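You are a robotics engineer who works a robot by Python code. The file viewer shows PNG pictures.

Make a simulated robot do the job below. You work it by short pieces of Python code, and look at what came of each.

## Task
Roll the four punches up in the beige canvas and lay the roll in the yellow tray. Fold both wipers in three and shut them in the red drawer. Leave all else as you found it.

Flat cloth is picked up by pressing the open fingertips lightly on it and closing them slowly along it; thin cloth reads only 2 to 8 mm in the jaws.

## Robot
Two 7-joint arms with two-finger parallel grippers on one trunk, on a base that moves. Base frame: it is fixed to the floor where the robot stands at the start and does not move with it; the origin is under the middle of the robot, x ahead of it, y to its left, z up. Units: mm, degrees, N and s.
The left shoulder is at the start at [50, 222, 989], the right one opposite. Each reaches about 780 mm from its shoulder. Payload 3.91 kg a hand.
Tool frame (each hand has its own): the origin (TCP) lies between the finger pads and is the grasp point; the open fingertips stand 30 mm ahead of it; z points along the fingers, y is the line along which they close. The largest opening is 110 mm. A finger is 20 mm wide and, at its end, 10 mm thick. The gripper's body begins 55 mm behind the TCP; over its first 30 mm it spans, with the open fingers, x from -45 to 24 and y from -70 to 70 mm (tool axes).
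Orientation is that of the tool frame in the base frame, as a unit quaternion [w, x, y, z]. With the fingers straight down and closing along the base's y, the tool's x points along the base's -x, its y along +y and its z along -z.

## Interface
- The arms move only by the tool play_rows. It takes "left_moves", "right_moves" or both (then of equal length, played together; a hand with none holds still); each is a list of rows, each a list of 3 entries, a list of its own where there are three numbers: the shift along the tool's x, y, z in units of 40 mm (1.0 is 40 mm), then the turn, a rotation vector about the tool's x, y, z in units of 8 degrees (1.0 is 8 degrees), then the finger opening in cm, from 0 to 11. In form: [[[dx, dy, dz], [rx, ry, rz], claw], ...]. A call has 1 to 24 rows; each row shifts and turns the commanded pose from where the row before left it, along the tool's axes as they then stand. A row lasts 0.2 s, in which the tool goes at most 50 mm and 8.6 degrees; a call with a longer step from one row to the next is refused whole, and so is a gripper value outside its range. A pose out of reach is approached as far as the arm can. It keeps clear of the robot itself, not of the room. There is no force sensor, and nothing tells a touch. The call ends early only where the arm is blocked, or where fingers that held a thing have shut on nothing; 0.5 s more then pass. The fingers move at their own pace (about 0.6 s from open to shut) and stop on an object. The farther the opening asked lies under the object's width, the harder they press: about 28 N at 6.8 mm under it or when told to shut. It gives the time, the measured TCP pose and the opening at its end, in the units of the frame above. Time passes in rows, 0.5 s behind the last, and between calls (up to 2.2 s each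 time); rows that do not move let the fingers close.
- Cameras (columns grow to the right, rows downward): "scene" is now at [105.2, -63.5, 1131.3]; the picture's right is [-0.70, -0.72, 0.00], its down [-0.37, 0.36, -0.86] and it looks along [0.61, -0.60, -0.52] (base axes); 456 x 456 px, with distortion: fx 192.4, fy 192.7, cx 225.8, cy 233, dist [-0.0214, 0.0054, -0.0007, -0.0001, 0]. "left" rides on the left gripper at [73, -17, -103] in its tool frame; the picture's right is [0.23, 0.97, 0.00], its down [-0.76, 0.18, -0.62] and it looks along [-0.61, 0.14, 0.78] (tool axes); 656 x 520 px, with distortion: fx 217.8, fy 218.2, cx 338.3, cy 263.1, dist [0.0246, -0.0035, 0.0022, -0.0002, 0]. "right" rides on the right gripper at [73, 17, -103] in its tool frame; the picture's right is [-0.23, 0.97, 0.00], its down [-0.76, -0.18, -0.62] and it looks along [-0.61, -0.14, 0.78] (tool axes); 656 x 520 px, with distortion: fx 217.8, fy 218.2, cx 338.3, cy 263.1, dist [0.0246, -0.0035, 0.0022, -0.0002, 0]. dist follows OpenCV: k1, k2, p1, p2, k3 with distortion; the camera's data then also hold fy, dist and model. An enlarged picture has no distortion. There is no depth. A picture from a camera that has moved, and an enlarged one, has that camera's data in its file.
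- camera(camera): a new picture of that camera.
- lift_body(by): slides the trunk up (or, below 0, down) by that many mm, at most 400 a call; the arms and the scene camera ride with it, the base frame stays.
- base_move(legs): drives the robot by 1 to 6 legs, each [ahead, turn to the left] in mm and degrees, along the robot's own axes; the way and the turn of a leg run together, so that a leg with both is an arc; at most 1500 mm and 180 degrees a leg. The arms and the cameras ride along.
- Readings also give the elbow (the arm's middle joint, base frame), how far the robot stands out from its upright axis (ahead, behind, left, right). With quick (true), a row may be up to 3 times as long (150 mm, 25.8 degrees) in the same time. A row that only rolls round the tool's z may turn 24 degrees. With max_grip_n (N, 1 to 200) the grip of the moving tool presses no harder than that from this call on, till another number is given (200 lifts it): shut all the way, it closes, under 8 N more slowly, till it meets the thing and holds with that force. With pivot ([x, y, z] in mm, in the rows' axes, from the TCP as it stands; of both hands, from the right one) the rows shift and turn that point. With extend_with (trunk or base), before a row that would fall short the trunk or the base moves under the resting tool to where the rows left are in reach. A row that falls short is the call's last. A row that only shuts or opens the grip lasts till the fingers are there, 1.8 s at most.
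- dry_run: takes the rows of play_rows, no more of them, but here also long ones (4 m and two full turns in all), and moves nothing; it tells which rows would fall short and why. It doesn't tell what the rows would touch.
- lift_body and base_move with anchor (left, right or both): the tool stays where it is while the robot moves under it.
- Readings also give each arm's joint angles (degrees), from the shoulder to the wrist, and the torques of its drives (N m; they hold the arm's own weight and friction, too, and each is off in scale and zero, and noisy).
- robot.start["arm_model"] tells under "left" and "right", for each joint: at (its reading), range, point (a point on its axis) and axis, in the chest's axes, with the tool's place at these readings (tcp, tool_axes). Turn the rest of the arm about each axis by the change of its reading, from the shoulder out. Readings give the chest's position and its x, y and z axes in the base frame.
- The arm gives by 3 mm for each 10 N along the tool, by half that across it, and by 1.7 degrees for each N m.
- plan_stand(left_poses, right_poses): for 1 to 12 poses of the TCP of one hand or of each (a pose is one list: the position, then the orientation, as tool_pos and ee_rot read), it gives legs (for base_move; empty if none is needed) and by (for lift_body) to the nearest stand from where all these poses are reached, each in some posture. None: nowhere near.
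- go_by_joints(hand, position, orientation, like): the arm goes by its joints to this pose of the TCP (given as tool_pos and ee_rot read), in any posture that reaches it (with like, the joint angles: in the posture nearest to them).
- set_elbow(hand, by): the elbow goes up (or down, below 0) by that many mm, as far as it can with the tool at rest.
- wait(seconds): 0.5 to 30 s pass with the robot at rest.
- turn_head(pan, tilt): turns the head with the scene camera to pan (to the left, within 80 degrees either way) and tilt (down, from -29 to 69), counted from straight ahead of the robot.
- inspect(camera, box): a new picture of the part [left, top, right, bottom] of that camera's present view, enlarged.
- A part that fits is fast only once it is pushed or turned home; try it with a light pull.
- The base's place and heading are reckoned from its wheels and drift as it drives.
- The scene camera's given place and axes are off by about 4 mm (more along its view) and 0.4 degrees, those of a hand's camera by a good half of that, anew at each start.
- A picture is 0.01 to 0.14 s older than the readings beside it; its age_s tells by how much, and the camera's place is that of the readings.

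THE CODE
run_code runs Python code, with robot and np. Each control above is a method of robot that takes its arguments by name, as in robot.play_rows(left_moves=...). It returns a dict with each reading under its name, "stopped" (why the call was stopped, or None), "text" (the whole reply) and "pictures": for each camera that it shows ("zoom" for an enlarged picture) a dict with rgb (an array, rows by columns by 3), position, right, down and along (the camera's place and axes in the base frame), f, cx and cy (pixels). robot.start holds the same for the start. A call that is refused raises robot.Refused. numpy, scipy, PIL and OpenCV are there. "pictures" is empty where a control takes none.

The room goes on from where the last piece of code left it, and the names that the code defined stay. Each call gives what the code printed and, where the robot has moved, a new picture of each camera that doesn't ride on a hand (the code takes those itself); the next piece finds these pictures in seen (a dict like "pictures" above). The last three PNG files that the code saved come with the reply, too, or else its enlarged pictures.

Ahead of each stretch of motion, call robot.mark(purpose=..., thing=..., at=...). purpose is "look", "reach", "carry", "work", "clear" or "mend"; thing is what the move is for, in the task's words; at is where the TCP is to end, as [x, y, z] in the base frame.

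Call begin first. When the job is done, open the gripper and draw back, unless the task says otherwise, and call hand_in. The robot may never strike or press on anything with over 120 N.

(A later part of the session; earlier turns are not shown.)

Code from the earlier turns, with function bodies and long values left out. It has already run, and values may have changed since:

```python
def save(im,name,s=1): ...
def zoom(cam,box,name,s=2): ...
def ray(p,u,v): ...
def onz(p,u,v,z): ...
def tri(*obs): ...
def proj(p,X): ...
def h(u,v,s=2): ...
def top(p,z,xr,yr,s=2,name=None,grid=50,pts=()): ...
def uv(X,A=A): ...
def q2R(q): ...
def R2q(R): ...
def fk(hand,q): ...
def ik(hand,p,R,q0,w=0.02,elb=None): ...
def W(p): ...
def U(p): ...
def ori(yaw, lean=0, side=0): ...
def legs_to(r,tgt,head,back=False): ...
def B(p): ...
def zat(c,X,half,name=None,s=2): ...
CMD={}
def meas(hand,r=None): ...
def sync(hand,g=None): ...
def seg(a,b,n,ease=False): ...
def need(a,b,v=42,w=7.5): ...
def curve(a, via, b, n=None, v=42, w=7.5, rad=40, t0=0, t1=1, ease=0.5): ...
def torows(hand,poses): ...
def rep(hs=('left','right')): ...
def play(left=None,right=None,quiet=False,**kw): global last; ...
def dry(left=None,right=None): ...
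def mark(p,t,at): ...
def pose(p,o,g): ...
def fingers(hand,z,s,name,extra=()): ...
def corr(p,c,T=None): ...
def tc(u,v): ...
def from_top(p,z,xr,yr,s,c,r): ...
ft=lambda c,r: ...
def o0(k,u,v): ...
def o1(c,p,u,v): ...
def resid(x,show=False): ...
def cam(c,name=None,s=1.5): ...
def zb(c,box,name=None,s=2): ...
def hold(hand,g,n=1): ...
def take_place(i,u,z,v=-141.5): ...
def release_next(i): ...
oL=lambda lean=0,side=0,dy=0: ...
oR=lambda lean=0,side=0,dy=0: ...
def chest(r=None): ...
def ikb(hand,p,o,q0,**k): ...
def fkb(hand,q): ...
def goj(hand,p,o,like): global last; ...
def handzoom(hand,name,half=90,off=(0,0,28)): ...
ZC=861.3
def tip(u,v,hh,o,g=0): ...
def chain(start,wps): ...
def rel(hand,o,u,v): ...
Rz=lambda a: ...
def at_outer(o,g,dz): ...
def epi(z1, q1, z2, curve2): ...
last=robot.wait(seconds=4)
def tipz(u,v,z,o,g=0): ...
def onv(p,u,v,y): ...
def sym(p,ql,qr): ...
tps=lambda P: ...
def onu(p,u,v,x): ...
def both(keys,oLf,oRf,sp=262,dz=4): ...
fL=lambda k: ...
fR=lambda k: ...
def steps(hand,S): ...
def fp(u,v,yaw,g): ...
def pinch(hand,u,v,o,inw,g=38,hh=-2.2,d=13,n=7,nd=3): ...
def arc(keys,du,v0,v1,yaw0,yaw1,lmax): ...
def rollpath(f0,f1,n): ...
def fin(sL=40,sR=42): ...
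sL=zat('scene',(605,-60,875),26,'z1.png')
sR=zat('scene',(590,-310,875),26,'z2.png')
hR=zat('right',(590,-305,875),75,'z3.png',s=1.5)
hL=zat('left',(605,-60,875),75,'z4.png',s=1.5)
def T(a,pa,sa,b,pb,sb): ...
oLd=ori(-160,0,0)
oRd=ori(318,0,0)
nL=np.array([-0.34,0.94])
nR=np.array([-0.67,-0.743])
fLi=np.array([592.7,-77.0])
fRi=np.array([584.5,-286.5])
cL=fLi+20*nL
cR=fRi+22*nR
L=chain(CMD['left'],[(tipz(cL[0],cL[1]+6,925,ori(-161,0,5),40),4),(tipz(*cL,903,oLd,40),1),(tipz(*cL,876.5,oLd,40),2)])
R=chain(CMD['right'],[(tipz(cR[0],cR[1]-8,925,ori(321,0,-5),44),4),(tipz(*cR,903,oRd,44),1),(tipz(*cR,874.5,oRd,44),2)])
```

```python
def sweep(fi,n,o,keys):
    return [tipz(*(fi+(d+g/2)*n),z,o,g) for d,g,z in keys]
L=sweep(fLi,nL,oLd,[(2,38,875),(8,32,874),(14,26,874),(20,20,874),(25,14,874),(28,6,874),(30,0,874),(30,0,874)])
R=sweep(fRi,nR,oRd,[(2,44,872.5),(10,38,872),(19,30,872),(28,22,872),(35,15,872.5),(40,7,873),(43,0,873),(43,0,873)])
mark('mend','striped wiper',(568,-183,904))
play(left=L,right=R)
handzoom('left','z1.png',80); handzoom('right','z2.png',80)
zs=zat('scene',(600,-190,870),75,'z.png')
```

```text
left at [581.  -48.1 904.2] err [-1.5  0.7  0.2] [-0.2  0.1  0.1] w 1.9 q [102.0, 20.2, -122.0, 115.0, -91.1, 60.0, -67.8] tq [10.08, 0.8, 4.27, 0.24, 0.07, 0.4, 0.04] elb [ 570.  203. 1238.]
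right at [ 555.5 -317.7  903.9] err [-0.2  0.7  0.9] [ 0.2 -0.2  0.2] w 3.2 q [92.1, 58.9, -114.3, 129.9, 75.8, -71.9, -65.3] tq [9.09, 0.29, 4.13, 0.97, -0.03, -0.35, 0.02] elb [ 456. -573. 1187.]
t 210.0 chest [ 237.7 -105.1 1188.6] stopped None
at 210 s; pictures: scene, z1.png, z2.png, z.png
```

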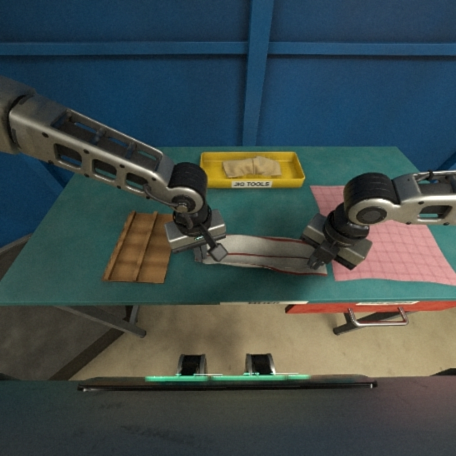

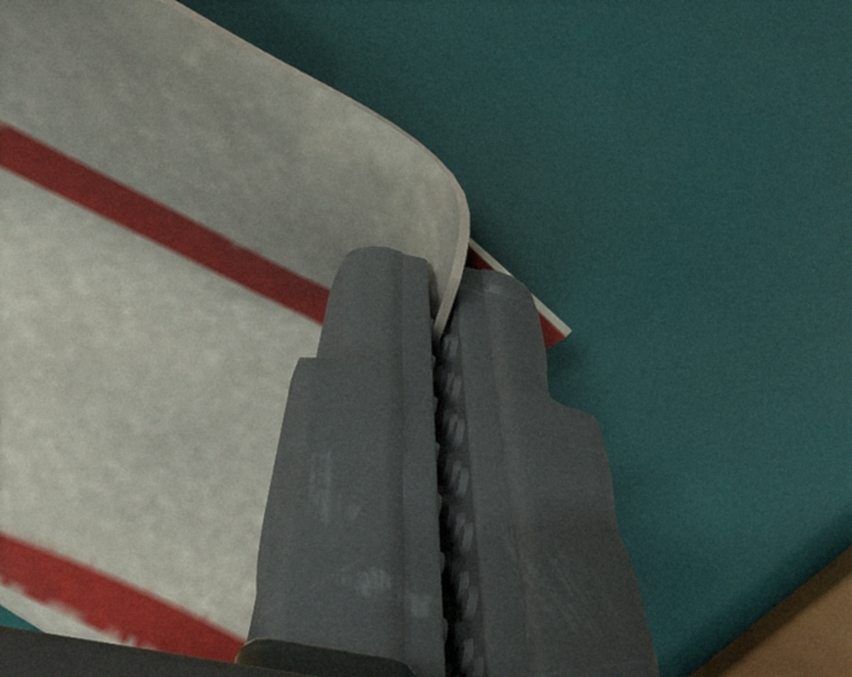

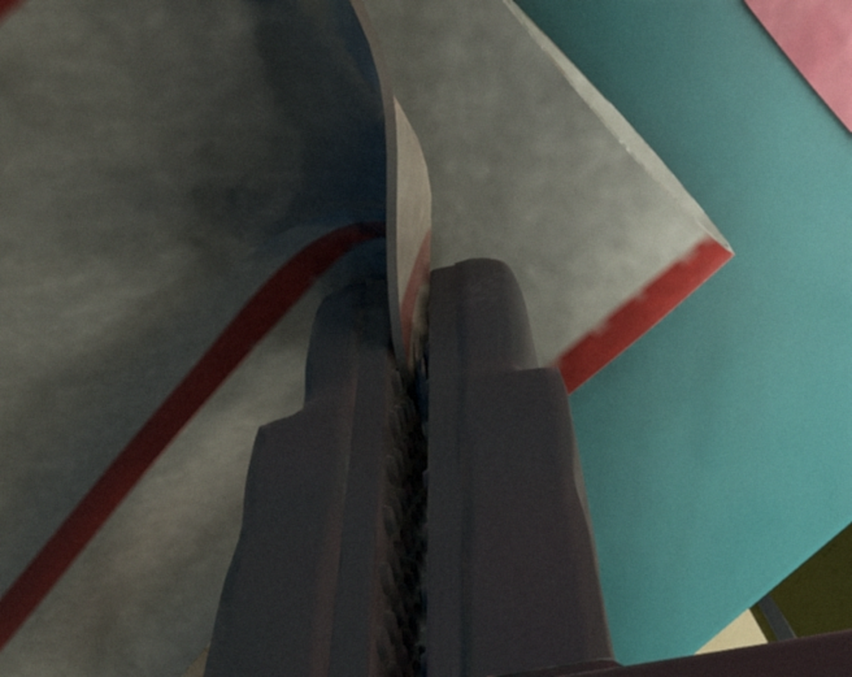

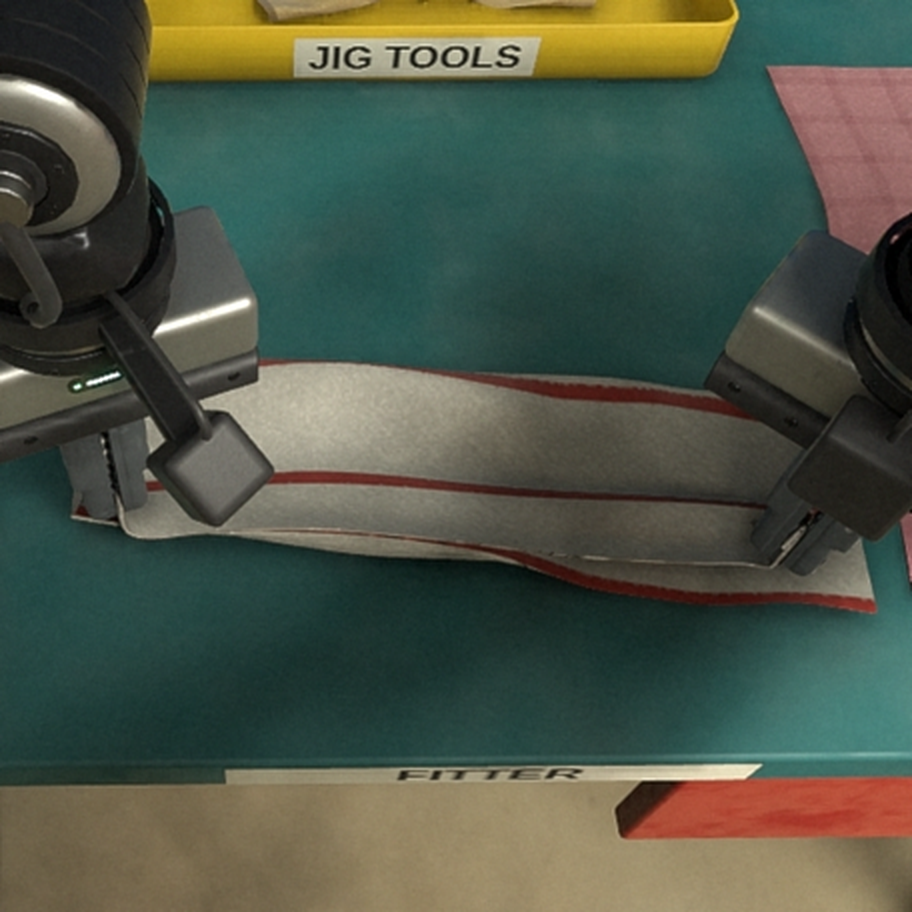

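```python
top(zs,ZC+8,(490,700),(-400,30),2.2,'t.png')
sR=zat('scene',(550,-320,875),24,'z2.png')
sL=zat('scene',(580,-50,875),24,'z1.png')
```

```text
at 210 s; pictures: t.png, z2.png, z1.png
```

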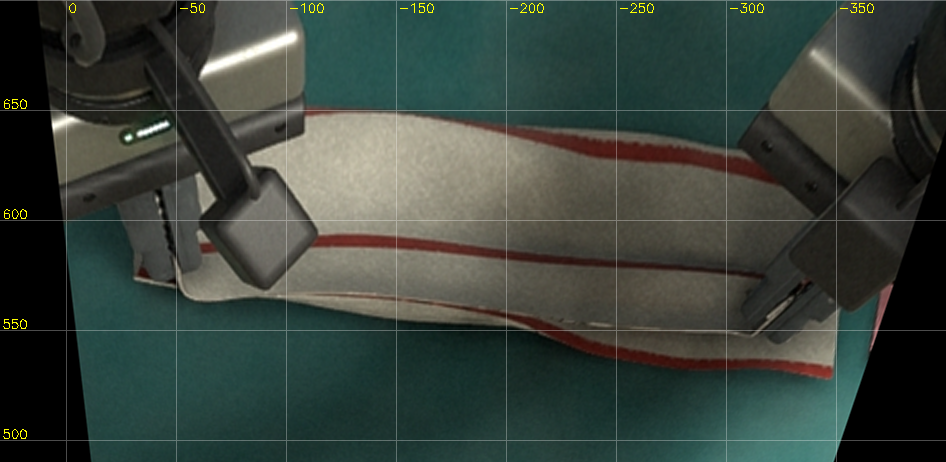

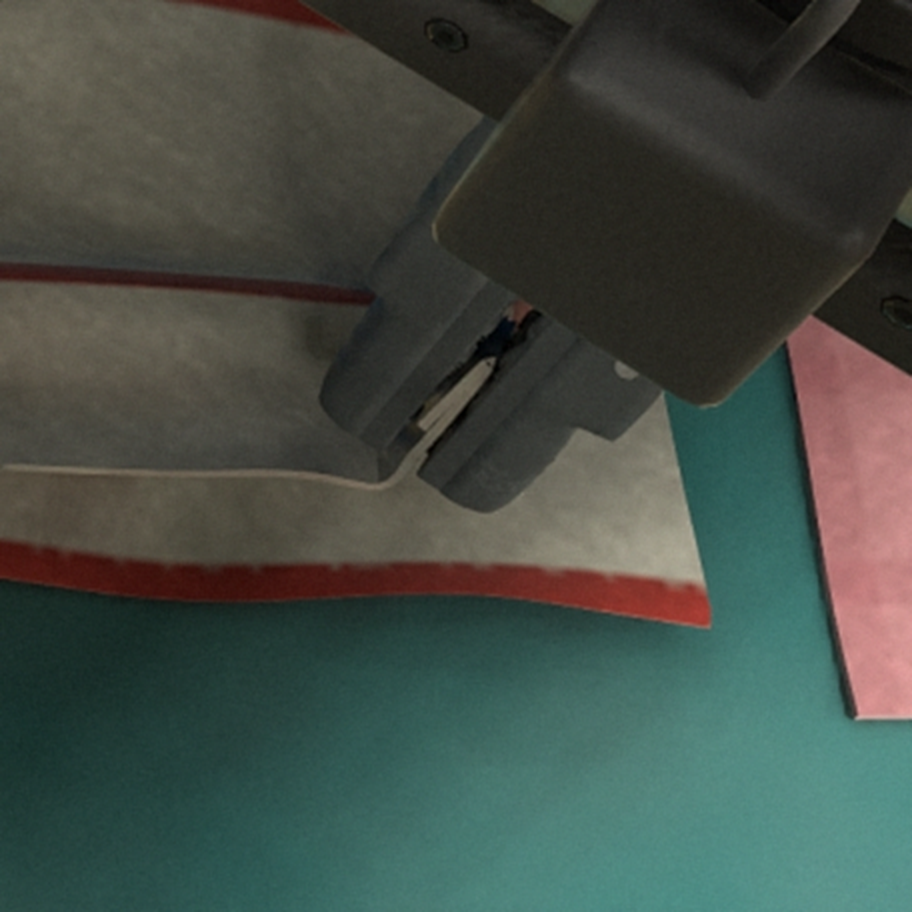

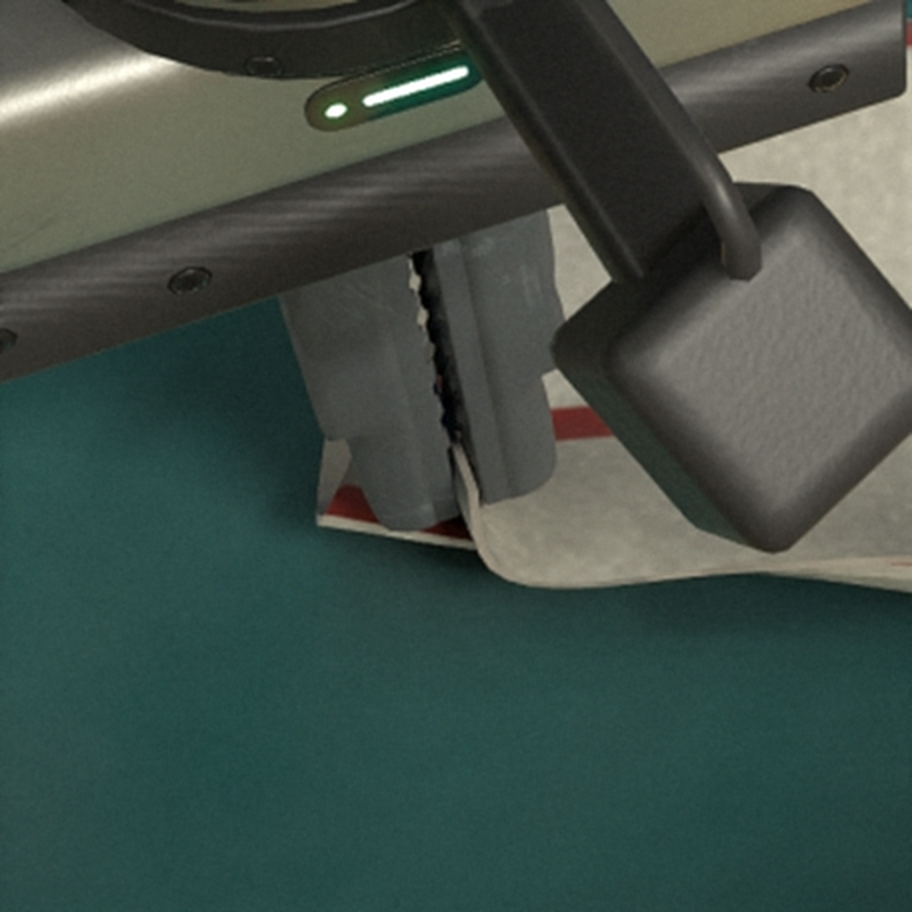

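```python
oL2=ori(-183,0,0); oR2=ori(350,0,0)
nL2=np.array([0.05,1.0]); nR2=np.array([-0.17,-0.985])
gL=np.array([585,-46.5]); gR=np.array([546,-320.])
L=chain(CMD['left'],[(tipz(*gL,877,oL2),4)])
R=chain(CMD['right'],[(tipz(*gR,877,oR2),4)])
L+=sweep(gL,nL2,oL2,[(1,16,876),(9,20,873),(19,20,870),(30,20,869),(42,20,872)])
R+=sweep(gR,nR2,oR2,[(1,16,876),(9,20,873),(20,20,870.5),(32,20,870),(44,20,874)])
a=tps(L[-1]); b=tps(R[-1])
L+=chain(L[-1],[(tipz(a[0],a[1]+4,910,oL2,24),1),(tipz(a[0]+5,a[1]+4,955,ori(-176,0,0),30),1)])
R+=chain(R[-1],[(tipz(b[0],b[1]-4,910,oR2,24),1),(tipz(b[0]+8,b[1]-8,955,ori(343,0,0),30),1)])
print(np.round(a),np.round(b)); print(steps('left',L),steps('right',R)); dry(left=L,right=R)
```

```text
[588.   6. 872.] [ 537. -373.  874.]
[(1.1, 5.7), (1.1, 5.8), (1.1, 5.7), (1.1, 5.8), (9.1, 0.0), (10.5, 0.0), (10.5, 0.0), (11.1, 0.0), (12.4, 0.0), (38.2, 0.0), (45.3, 7.0)] [(2.6, 8.0), (2.6, 8.0), (2.6, 8.0), (2.6, 8.0), (9.1, 0.0), (10.4, 0.0), (11.3, 0.0), (12.0, 0.0), (12.6, 0.0), (36.2, 0.0), (45.9, 7.0)]
11 rows: every row is in reach
at 210 s; pictures: scene
```

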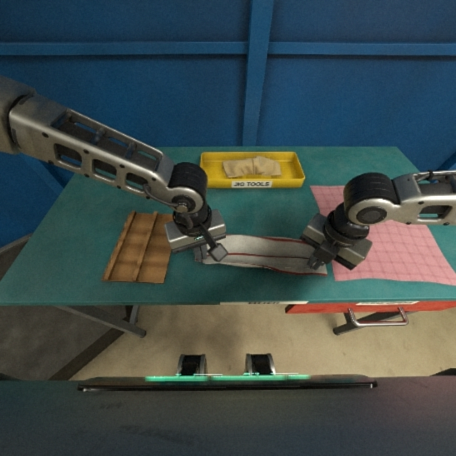

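```python
L2=L[:4]+[tipz(*gL,877,oL2,14)]+L[4:]
R2=R[:4]+[tipz(*gR,877,oR2,14)]+R[4:]
mark('mend','striped wiper',(569,-187,985))
play(left=L2,right=R2)
zs=zat('scene',(595,-190,870),75,'z.png')
top(zs,ZC+8,(490,700),(-400,30),2.2,'t.png')
```

```text
left at [590.7  10.3 985.1] err [-1.9  0.8  0.1] [ 0.  -0.2  0. ] w 29.9 q [114.6, 34.1, -120.1, 121.7, -80.2, 66.6, -95.6] tq [8.76, -0.59, 4.87, -0.68, 0.03, 0.12, 0.02] elb [ 526.  269. 1286.]
right at [ 544.1 -381.2  986. ] err [-0.7 -0.   1. ] [0.2 0.1 0.2] w 29.8 q [106.1, 76.2, -110.4, 134.6, 89.4, -83.8, -105.7] tq [7.04, -2.9, 4.67, -0.22, 0.05, -0.01, -0.03] elb [ 373. -612. 1207.]
t 217.7 chest [ 237.8 -105.2 1188.9] stopped None
at 218 s; pictures: scene, z.png, t.png
```

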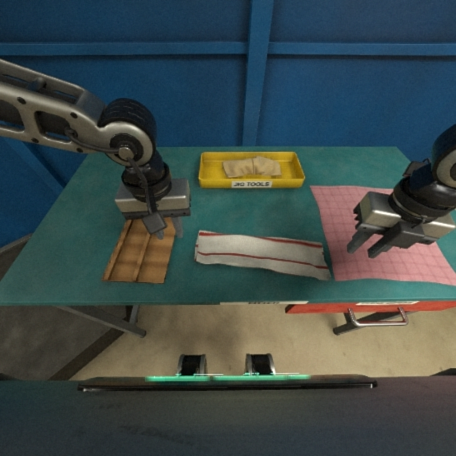

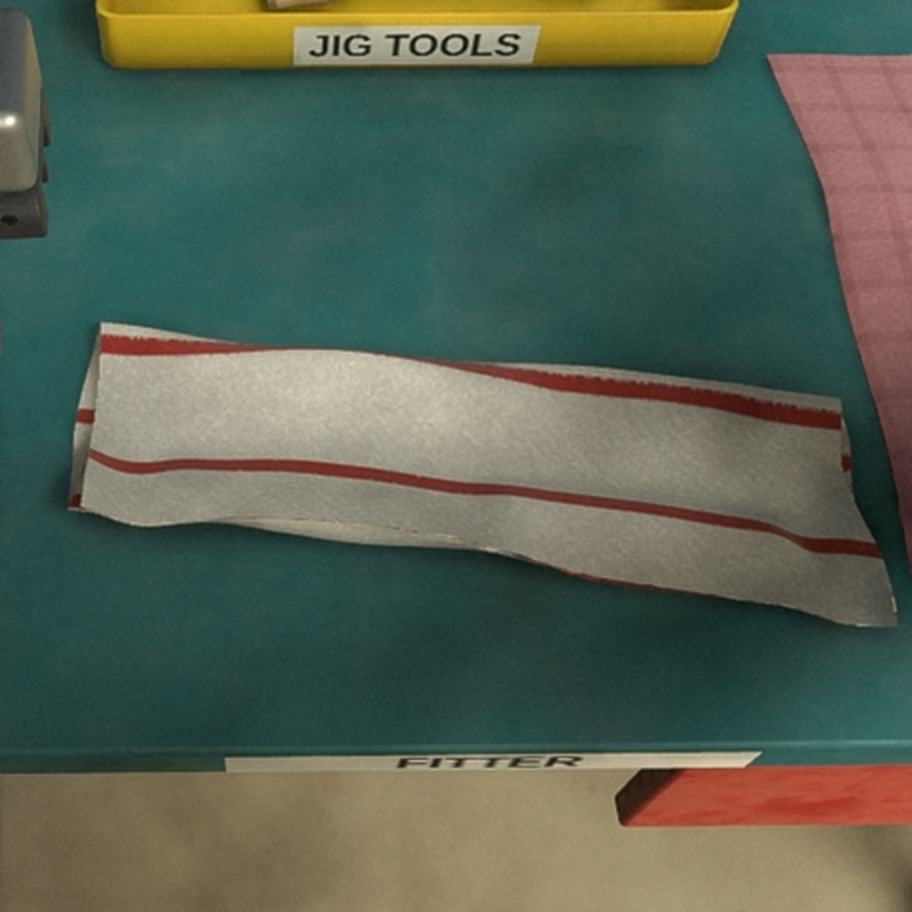

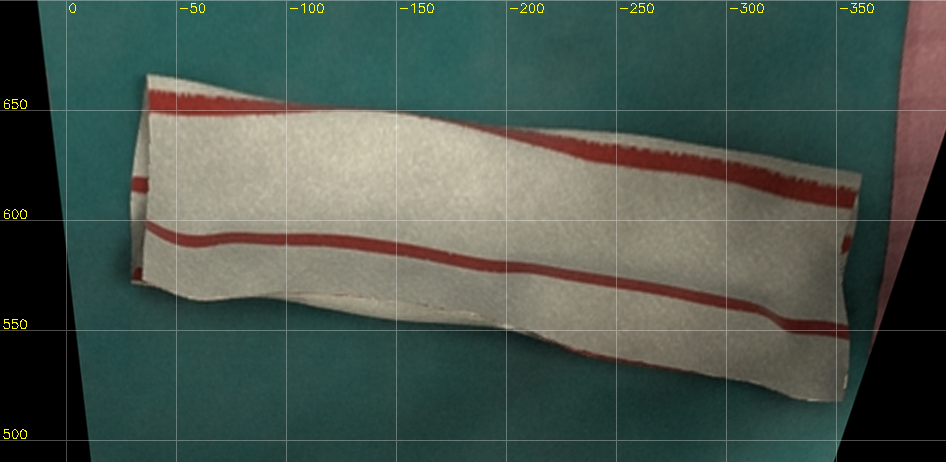

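```python
print([k for k in last.keys()])
for k in last:
    if k not in('pictures','text') and ('base' in k or 'stand' in k or 'chest' in k): print(k,last[k])
print(last['text'][-900:])
print(legs_to(last,W([245,-470,0]),-5.5))
cam('right','r.png'); cam('scene','s.png');
```

```text
['stopped', 'text', 'time_s', 'left_tool_pos', 'left_ee_rot', 'left_width', 'left_joint angles', 'left_joint torques', 'left_elbow', 'right_tool_pos', 'right_ee_rot', 'right_width', 'right_joint angles', 'right_joint torques', 'right_elbow', "left joints allow a turn about the tool's z of", "right joints allow a turn about the tool's z of", 'trunk travel left (down, up)', 'robot x, y, heading', 'stands out', 'chest position', 'chest axes', 'head pan, tilt', 'pictures']
stands out [400.0, 290.0, 440.0, 570.0]
chest position [226.6, -127.5, 1188.9]
chest axes [[0.9951, -0.0993, -0.0001], [0.0993, 0.9951, 0.0002], [0.0001, -0.0002, 1.0]]
.002, 0.013, 1.0, 0.0]
left_width: 29.9
left_joint angles: [114.6, 34.1, -120.1, 121.7, -80.2, 66.6, -95.6]
left_joint torques: [8.76, -0.59, 4.87, -0.68, 0.03, 0.12, 0.02]
left_elbow: [549.0, 217.0, 1286.0]
right_tool_pos: [505.1, -431.6, 986.0]
right_ee_rot: [-0.002, 0.981, -0.193, -0.001]
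right_width: 29.8
right_joint angles: [106.1, 76.2, -110.4, 134.6, 89.4, -83.8, -105.7]
right_joint torques: [7.04, -2.9, 4.67, -0.22, 0.05, -0.01, -0.03]
right_elbow: [313.0, -645.0, 1207.0]
left joints allow a turn about the tool's z of: [70.0, -280.0]
right joints allow a turn about the tool's z of: [270.0, -60.0]
trunk travel left (down, up): [-431.0, 52.0]
robot x, y, heading: [226.6, -125.5, -5.5]
stands out: [400.0, 290.0, 440.0, 570.0]
chest position: [226.6, -127.5, 1188.9]
chest axes: [[0.9951, -0.0993, -0.0001], [0.0993, 0.9951, 0.0002], [0.0001, -0.0002, 1.0]]
head pan, tilt: [-0.1, 55.0]
[[0, -88.8419563712483], [366.8713577096326, 0], [0, 88.84195637124833]]
at 218 s; pictures: r.png, s.png
```

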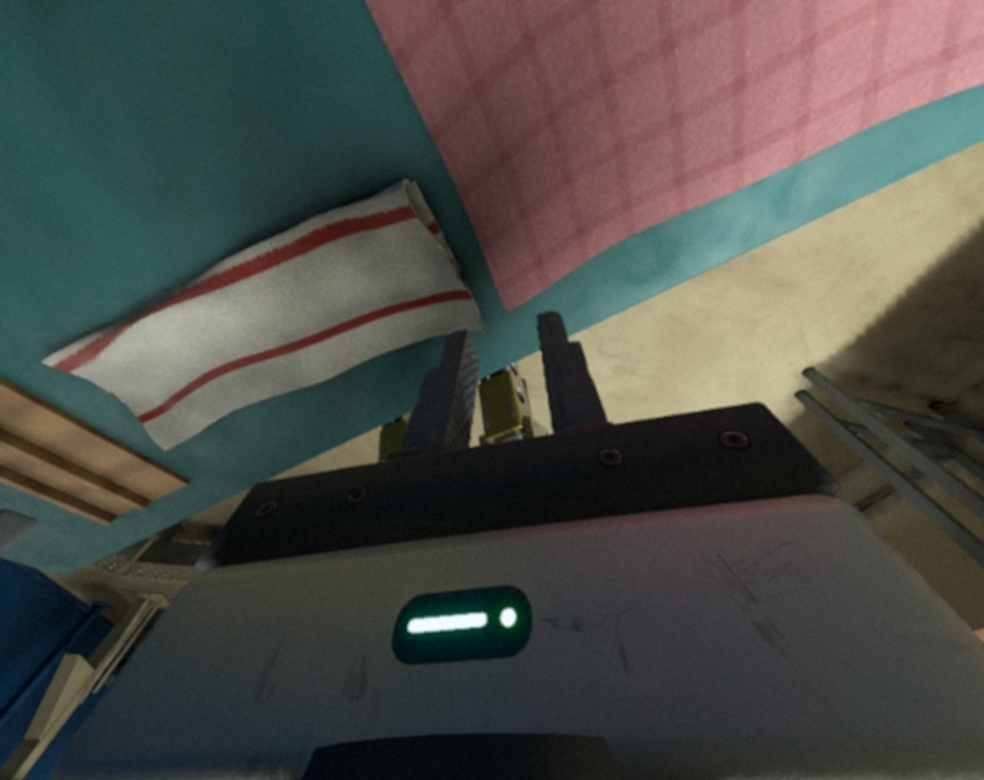

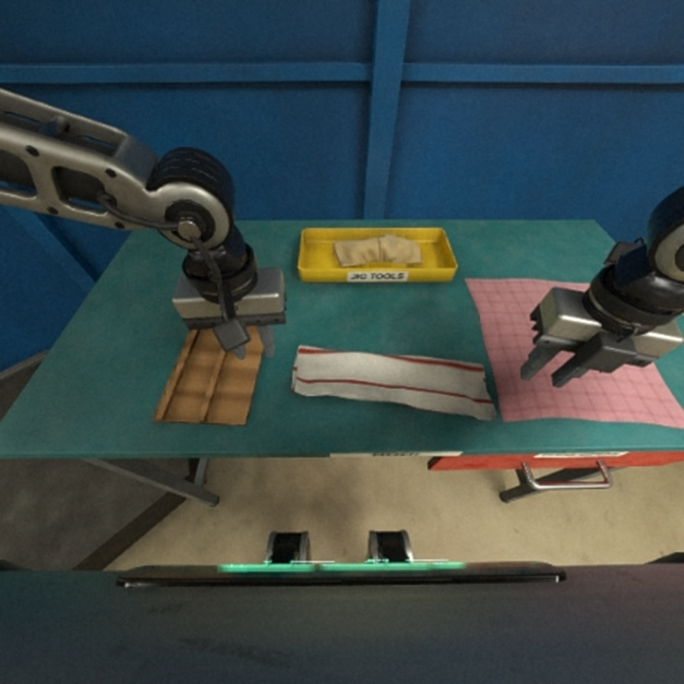

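```python
pr=cam('right')
for px in [(808,373),(800,397),(940,405),(865,505)]:
    print(px,np.round(onz(pr,*h(*px,1.5),0)))
zb('right',[480,150,656,400],'z.png',s=1.5);
st=robot.start['pictures']
save(B(st['scene']),'st.png') if False else None
from PIL import Image
Image.fromarray(st['scene']['rgb']).resize((912,912)).save('st.png')
print(np.round(st['scene']['along'],2))
```

```text
(808, 373) [ -638. -1073.     0.]
(800, 397) [ -761. -1044.     0.]
(940, 405) [-1089. -1538.     0.]
(865, 505) [-1810. -1326.     0.]
[ 0.61 -0.6  -0.52]
at 218 s; pictures: z.png, st.png
```

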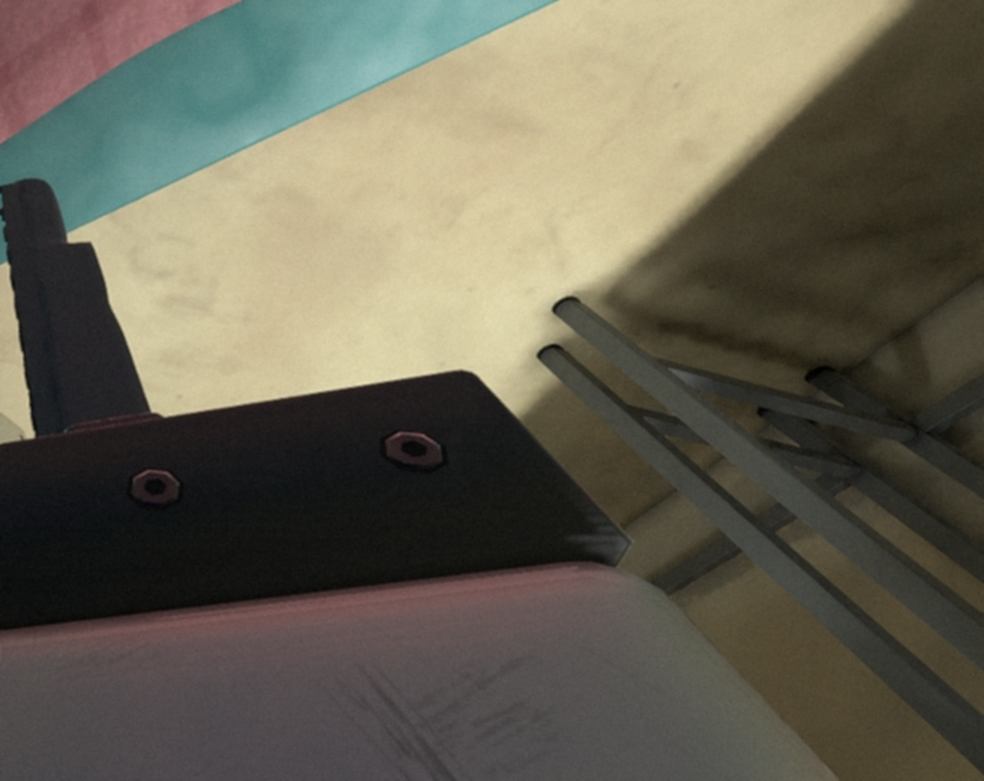

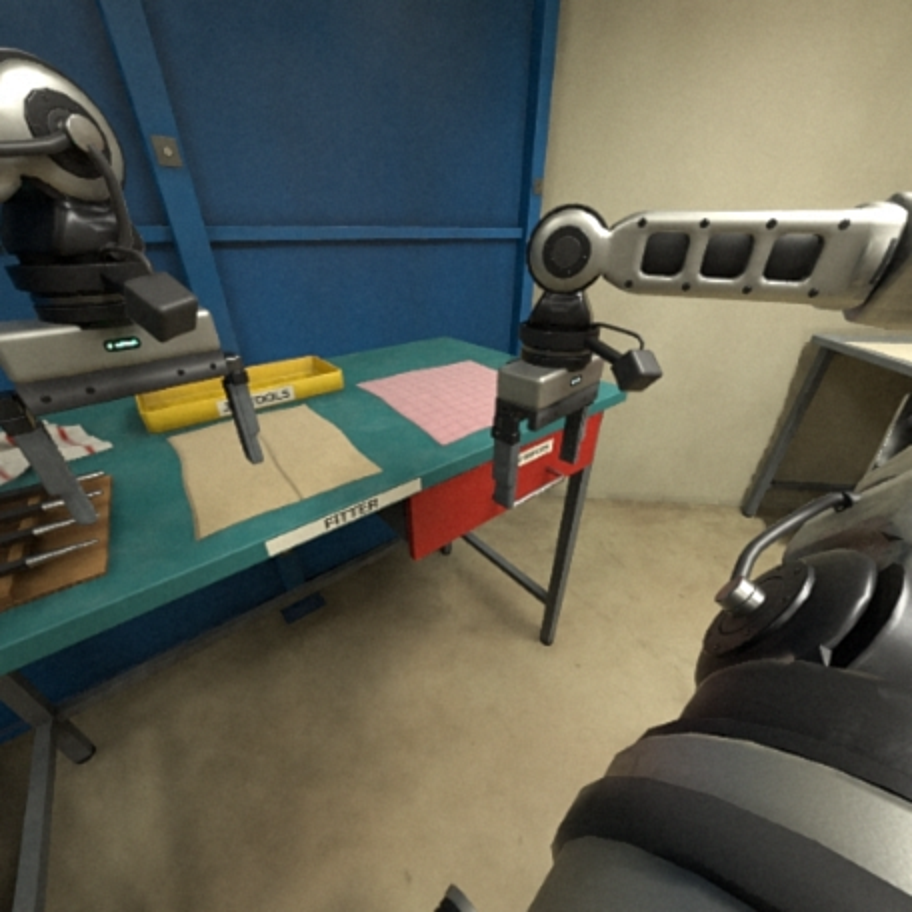

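```python
mark('reach','pink wiper',(550,-745,986))
lg=legs_to(last,W([245,-470,0]),-5.5)
last=robot.base_move(legs=lg)
print(last['stopped'],last['robot x, y, heading'])
sync('left'); sync('right'); rep()
ps=cam('scene','s.png')
zs=zat('scene',(660,-520,861),110,'z.png')
top(zs,ZC,(450,900),(-850,-300),1.8,'t.png')
```

```text
None [190.4, -501.6, -4.7]
left at [ 590.7 -359.1  984.8] err [0. 0. 0.] [0. 0. 0.] w 29.9 q [114.3, 34.1, -119.9, 121.4, -79.9, 66.8, -95.7] tq [8.89, -0.48, 4.89, -0.74, 0.15, 0.08, -0.01] elb [ 522. -101. 1285.]
right at [ 550.1 -750.2  985.3] err [0. 0. 0.] [0. 0. 0.] w 29.8 q [105.8, 75.9, -110.3, 134.5, 89.3, -83.8, -105.5] tq [7.3, -1.99, 4.48, 0.19, -0.01, 0.1, -0.01] elb [ 384. -985. 1207.]
t 227.7 chest [ 239.1 -479.9 1188.9] stopped None
at 228 s; pictures: scene, s.png, z.png, t.png
```

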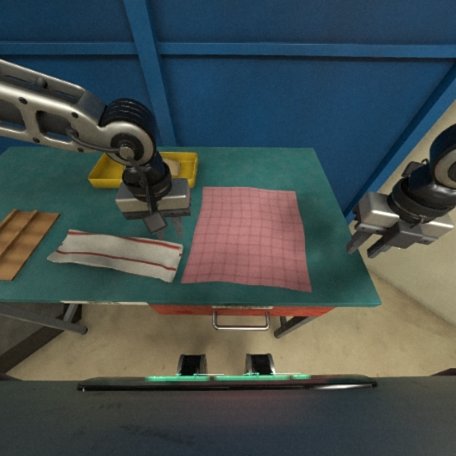

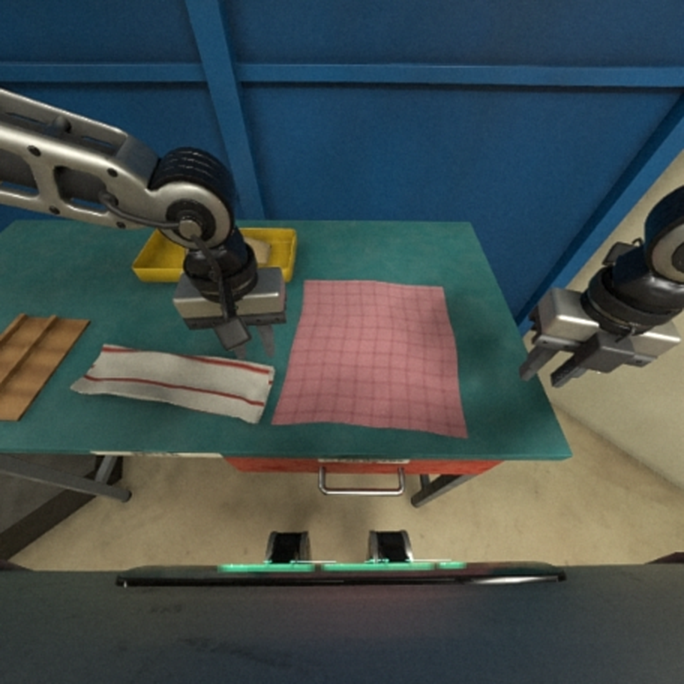

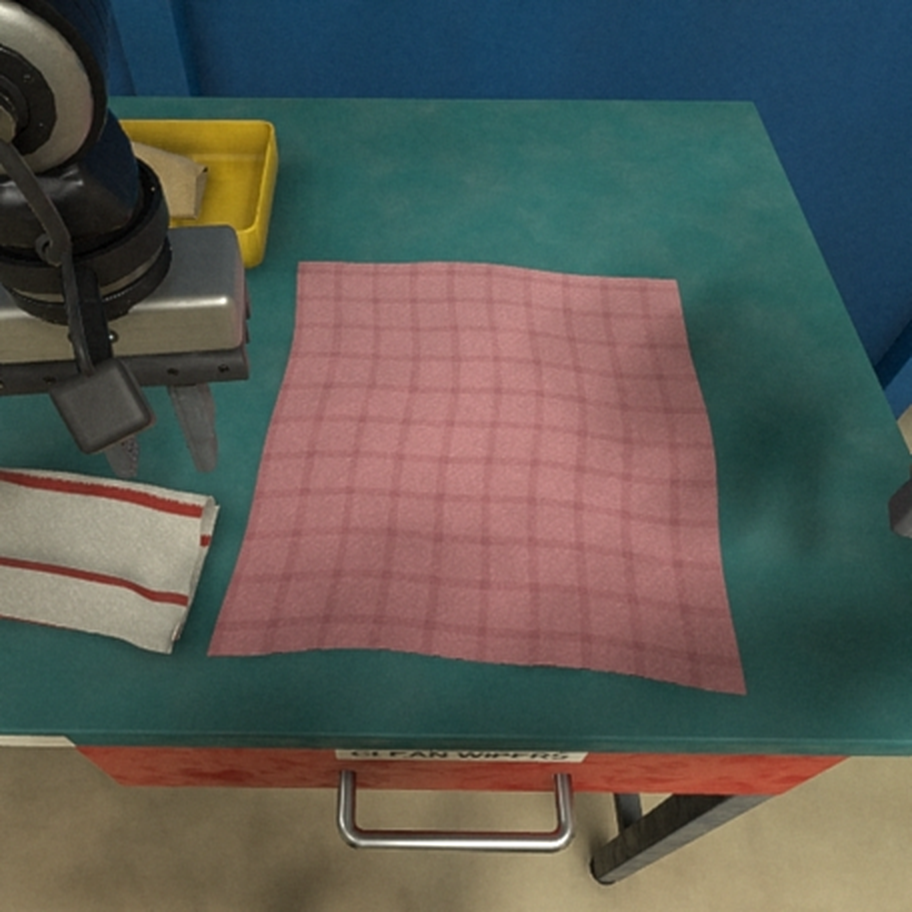

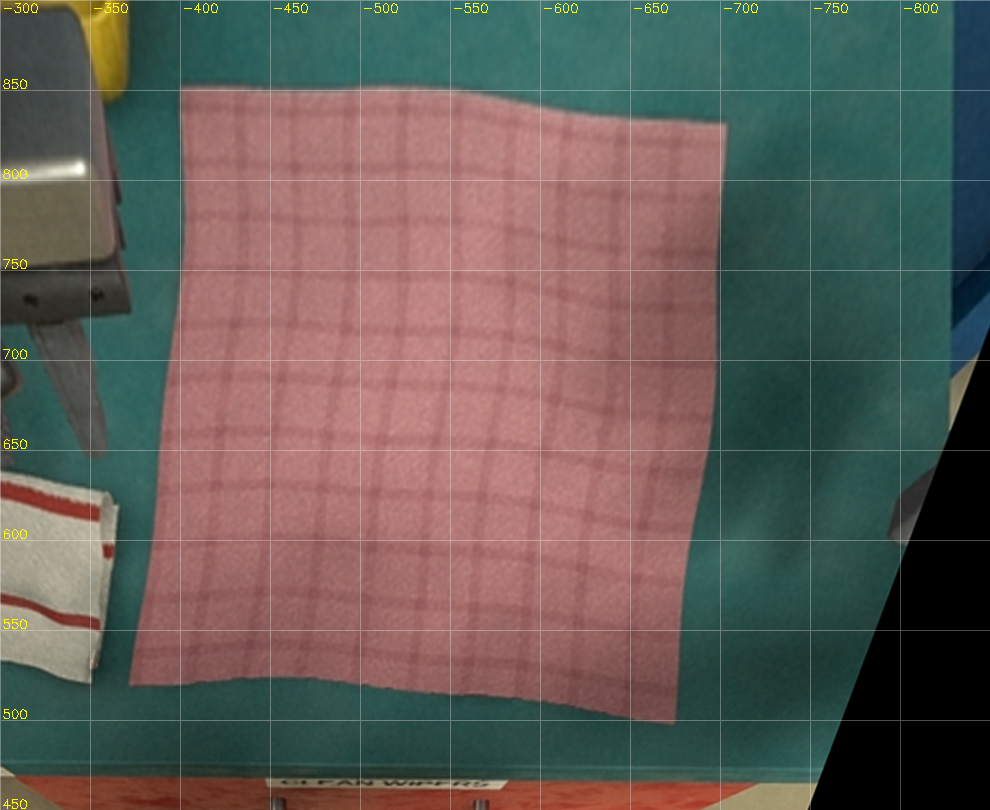

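```python
oLq=ori(-96,0,0); oRq=ori(265,0,0)
L=chain(CMD['left'],[(tip(548,-392,32,oLq,38),10)])
R=chain(CMD['right'],[(tip(528,-662,32,oRq,38),10)])
print(steps('left',L)[0],steps('right',R)[0])
mark('reach','pink wiper',(538,-527,923))
play(left=L,right=R)
zl=zat('left',(548,-395,ZC),90); zr=zat('right',(528,-665,ZC),90)
top(zl,ZC,(495,605),(-460,-340),6,'t1.png',grid=20,pts=fp(548,-392,-96,38))
top(zr,ZC,(475,585),(-720,-600),6,'t2.png',grid=20,pts=fp(528,-662,265,38))
```

```text
(8.2, 7.9) (11.0, 7.9)
left at [ 547.8 -392.2  923. ] err [-0.2 -0.2 -0.3] [ 0.2 -0.   0.2] w 38.9 q [108.1, 23.9, -125.4, 125.3, -91.8, 58.3, 0.2] tq [8.73, 0.84, 4.27, 0.38, -0.06, -0.02, -0.07] elb [ 554. -149. 1266.]
right at [ 528.  -661.5  923.8] err [0.  0.5 0.5] [-0.   0.2 -0.1] w 38.8 q [92.3, 55.9, -111.8, 137.0, 76.1, -75.6, -1.7] tq [8.66, -1.1, 4.02, 1.03, -0.07, -0.05, 0.02] elb [ 477. -936. 1190.]
t 230.2 chest [ 239.2 -479.8 1190.5] stopped None
at 230 s; pictures: scene, t1.png, t2.png
```

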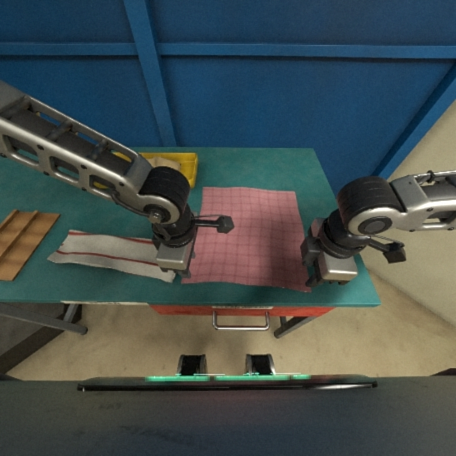

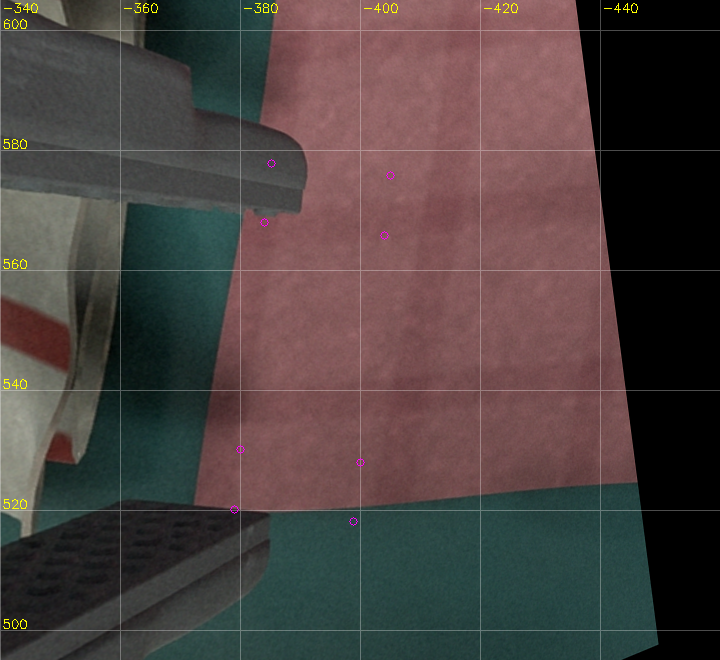

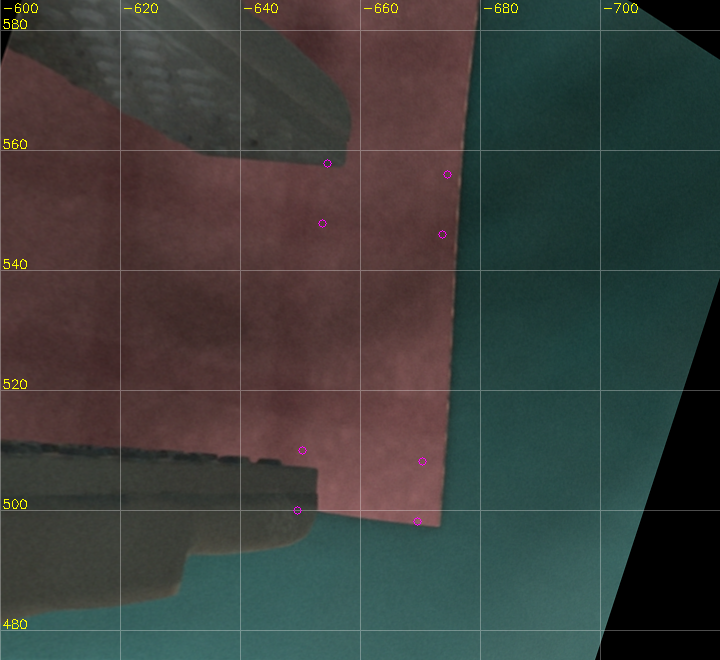

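```python
L=pinch('left',549,-392.5,oLq,(0.995,-0.1))
R=pinch('right',527.5,-660.5,oRq,(0.996,-0.087))
mark('reach','pink wiper',(551,-528,889))
play(left=L,right=R)
handzoom('left','z1.png',70); handzoom('right','z2.png',70)
zs=zat('scene',(600,-525,861),85,'z.png')
```

```text
left at [ 561.2 -394.2  891.8] err [-0.8 -0.4  2.7] [-0.2 -0.2  0.1] w 2.9 q [104.3, 21.8, -128.1, 120.5, -95.0, 55.2, -0.9] tq [7.8, -0.11, 3.22, -0.35, -0.26, -0.1, 0.03] elb [ 562. -158. 1247.]
right at [ 539.9 -661.1  891.4] err [-0.5  0.5  2.3] [ 0.1 -0.2  0.2] w 3.1 q [88.6, 53.7, -114.4, 132.3, 71.5, -71.9, -2.9] tq [7.71, -0.89, 3.39, 0.36, -0.34, 0.05, 0.05] elb [ 485. -928. 1176.]
t 233.0 chest [ 238.2 -479.6 1189.1] stopped None
at 233 s; pictures: scene, z1.png, z2.png, z.png
```

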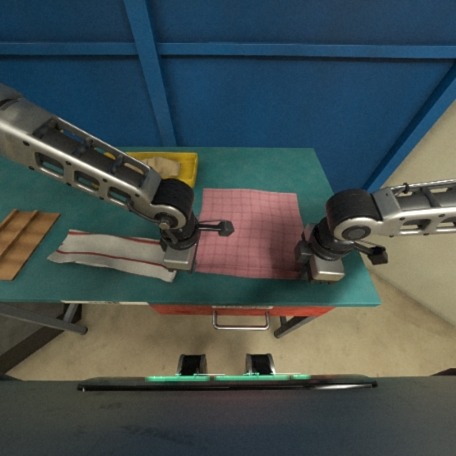

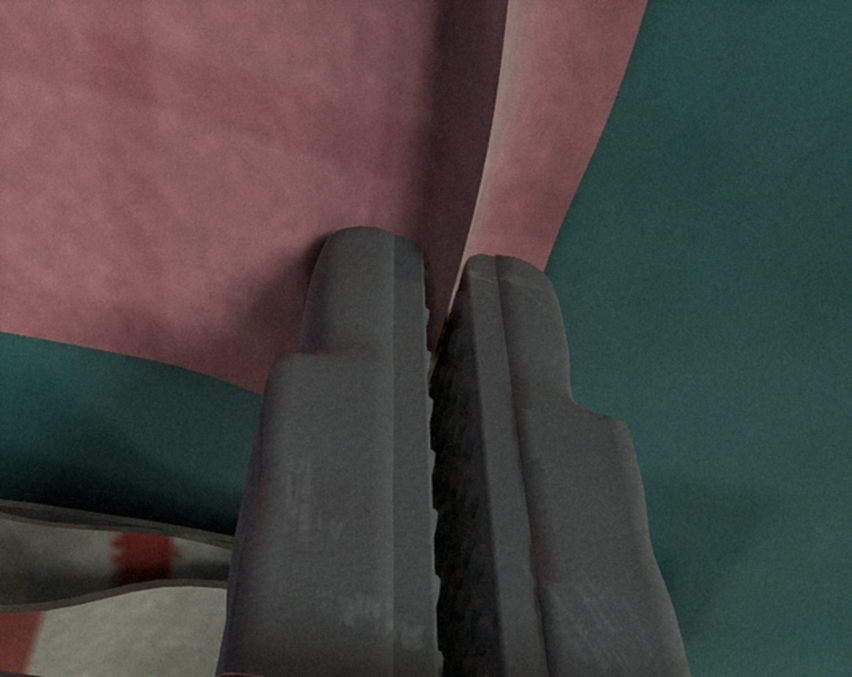

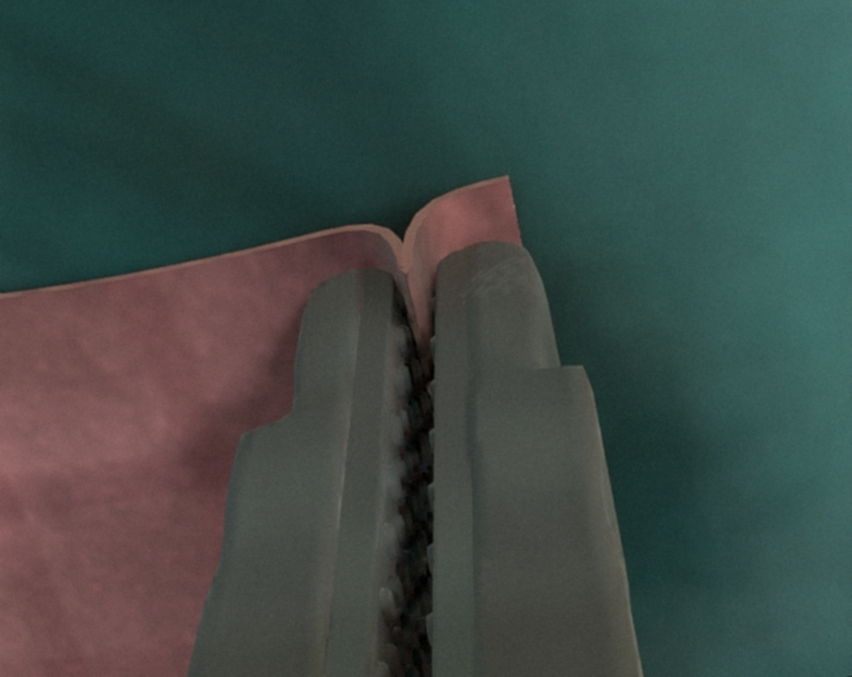

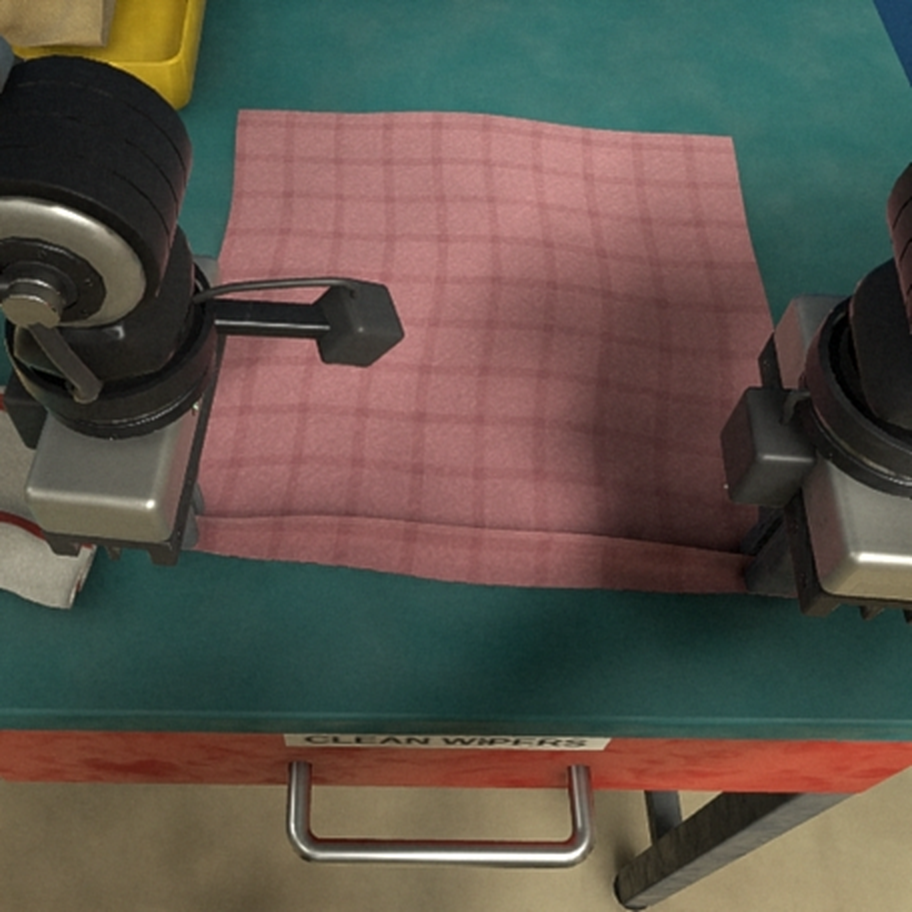

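```python
def arc2(u0,v0,u1,v1,yaw,prof,leans):
    return [(tip(u0+(u1-u0)*f,v0+(v1-v0)*f,hh,ori(yaw,l,0)),n) for (f,hh,n),l in zip(prof,leans)]
prof=[(0.04,18,1),(0.2,40,1),(0.5,52,2),(0.8,40,2),(1,15,2)]
leans=[0,-2,-6,-8,-6]
L=chain(CMD['left'],arc2(562,-394,688,-413,-96,prof,leans))
R=chain(CMD['right'],arc2(540.5,-661.5,666,-681,265,prof,leans))
mark('work','pink wiper',(680,-547,906))
play(left=L,right=R)
handzoom('left','z1.png',110); handzoom('right','z2.png',110)
zs=zat('scene',(700,-545,861),75,'z.png')
```

```text
left at [ 690.8 -412.4  905.3] err [-0.3  0.6 -0.8] [-0.1 -0.1  0. ] w 2.9 q [97.3, 15.7, -119.5, 84.0, -73.3, 66.5, -35.2] tq [13.01, 1.57, 4.91, -0.52, -0.08, 0.15, 0.01] elb [ 576. -190. 1218.]
right at [ 669.6 -681.1  906.2] err [ 0.4 -0.1  0.1] [-0.  -0.2  0.3] w 3.1 q [89.9, 45.0, -108.0, 99.5, 91.9, -75.5, -31.0] tq [13.37, 0.53, 5.23, 0.26, -0.1, -0.12, 0.03] elb [ 518. -895. 1184.]
t 235.1 chest [ 239.  -479.7 1191.1] stopped None
at 235 s; pictures: scene, z1.png, z2.png, z.png
```

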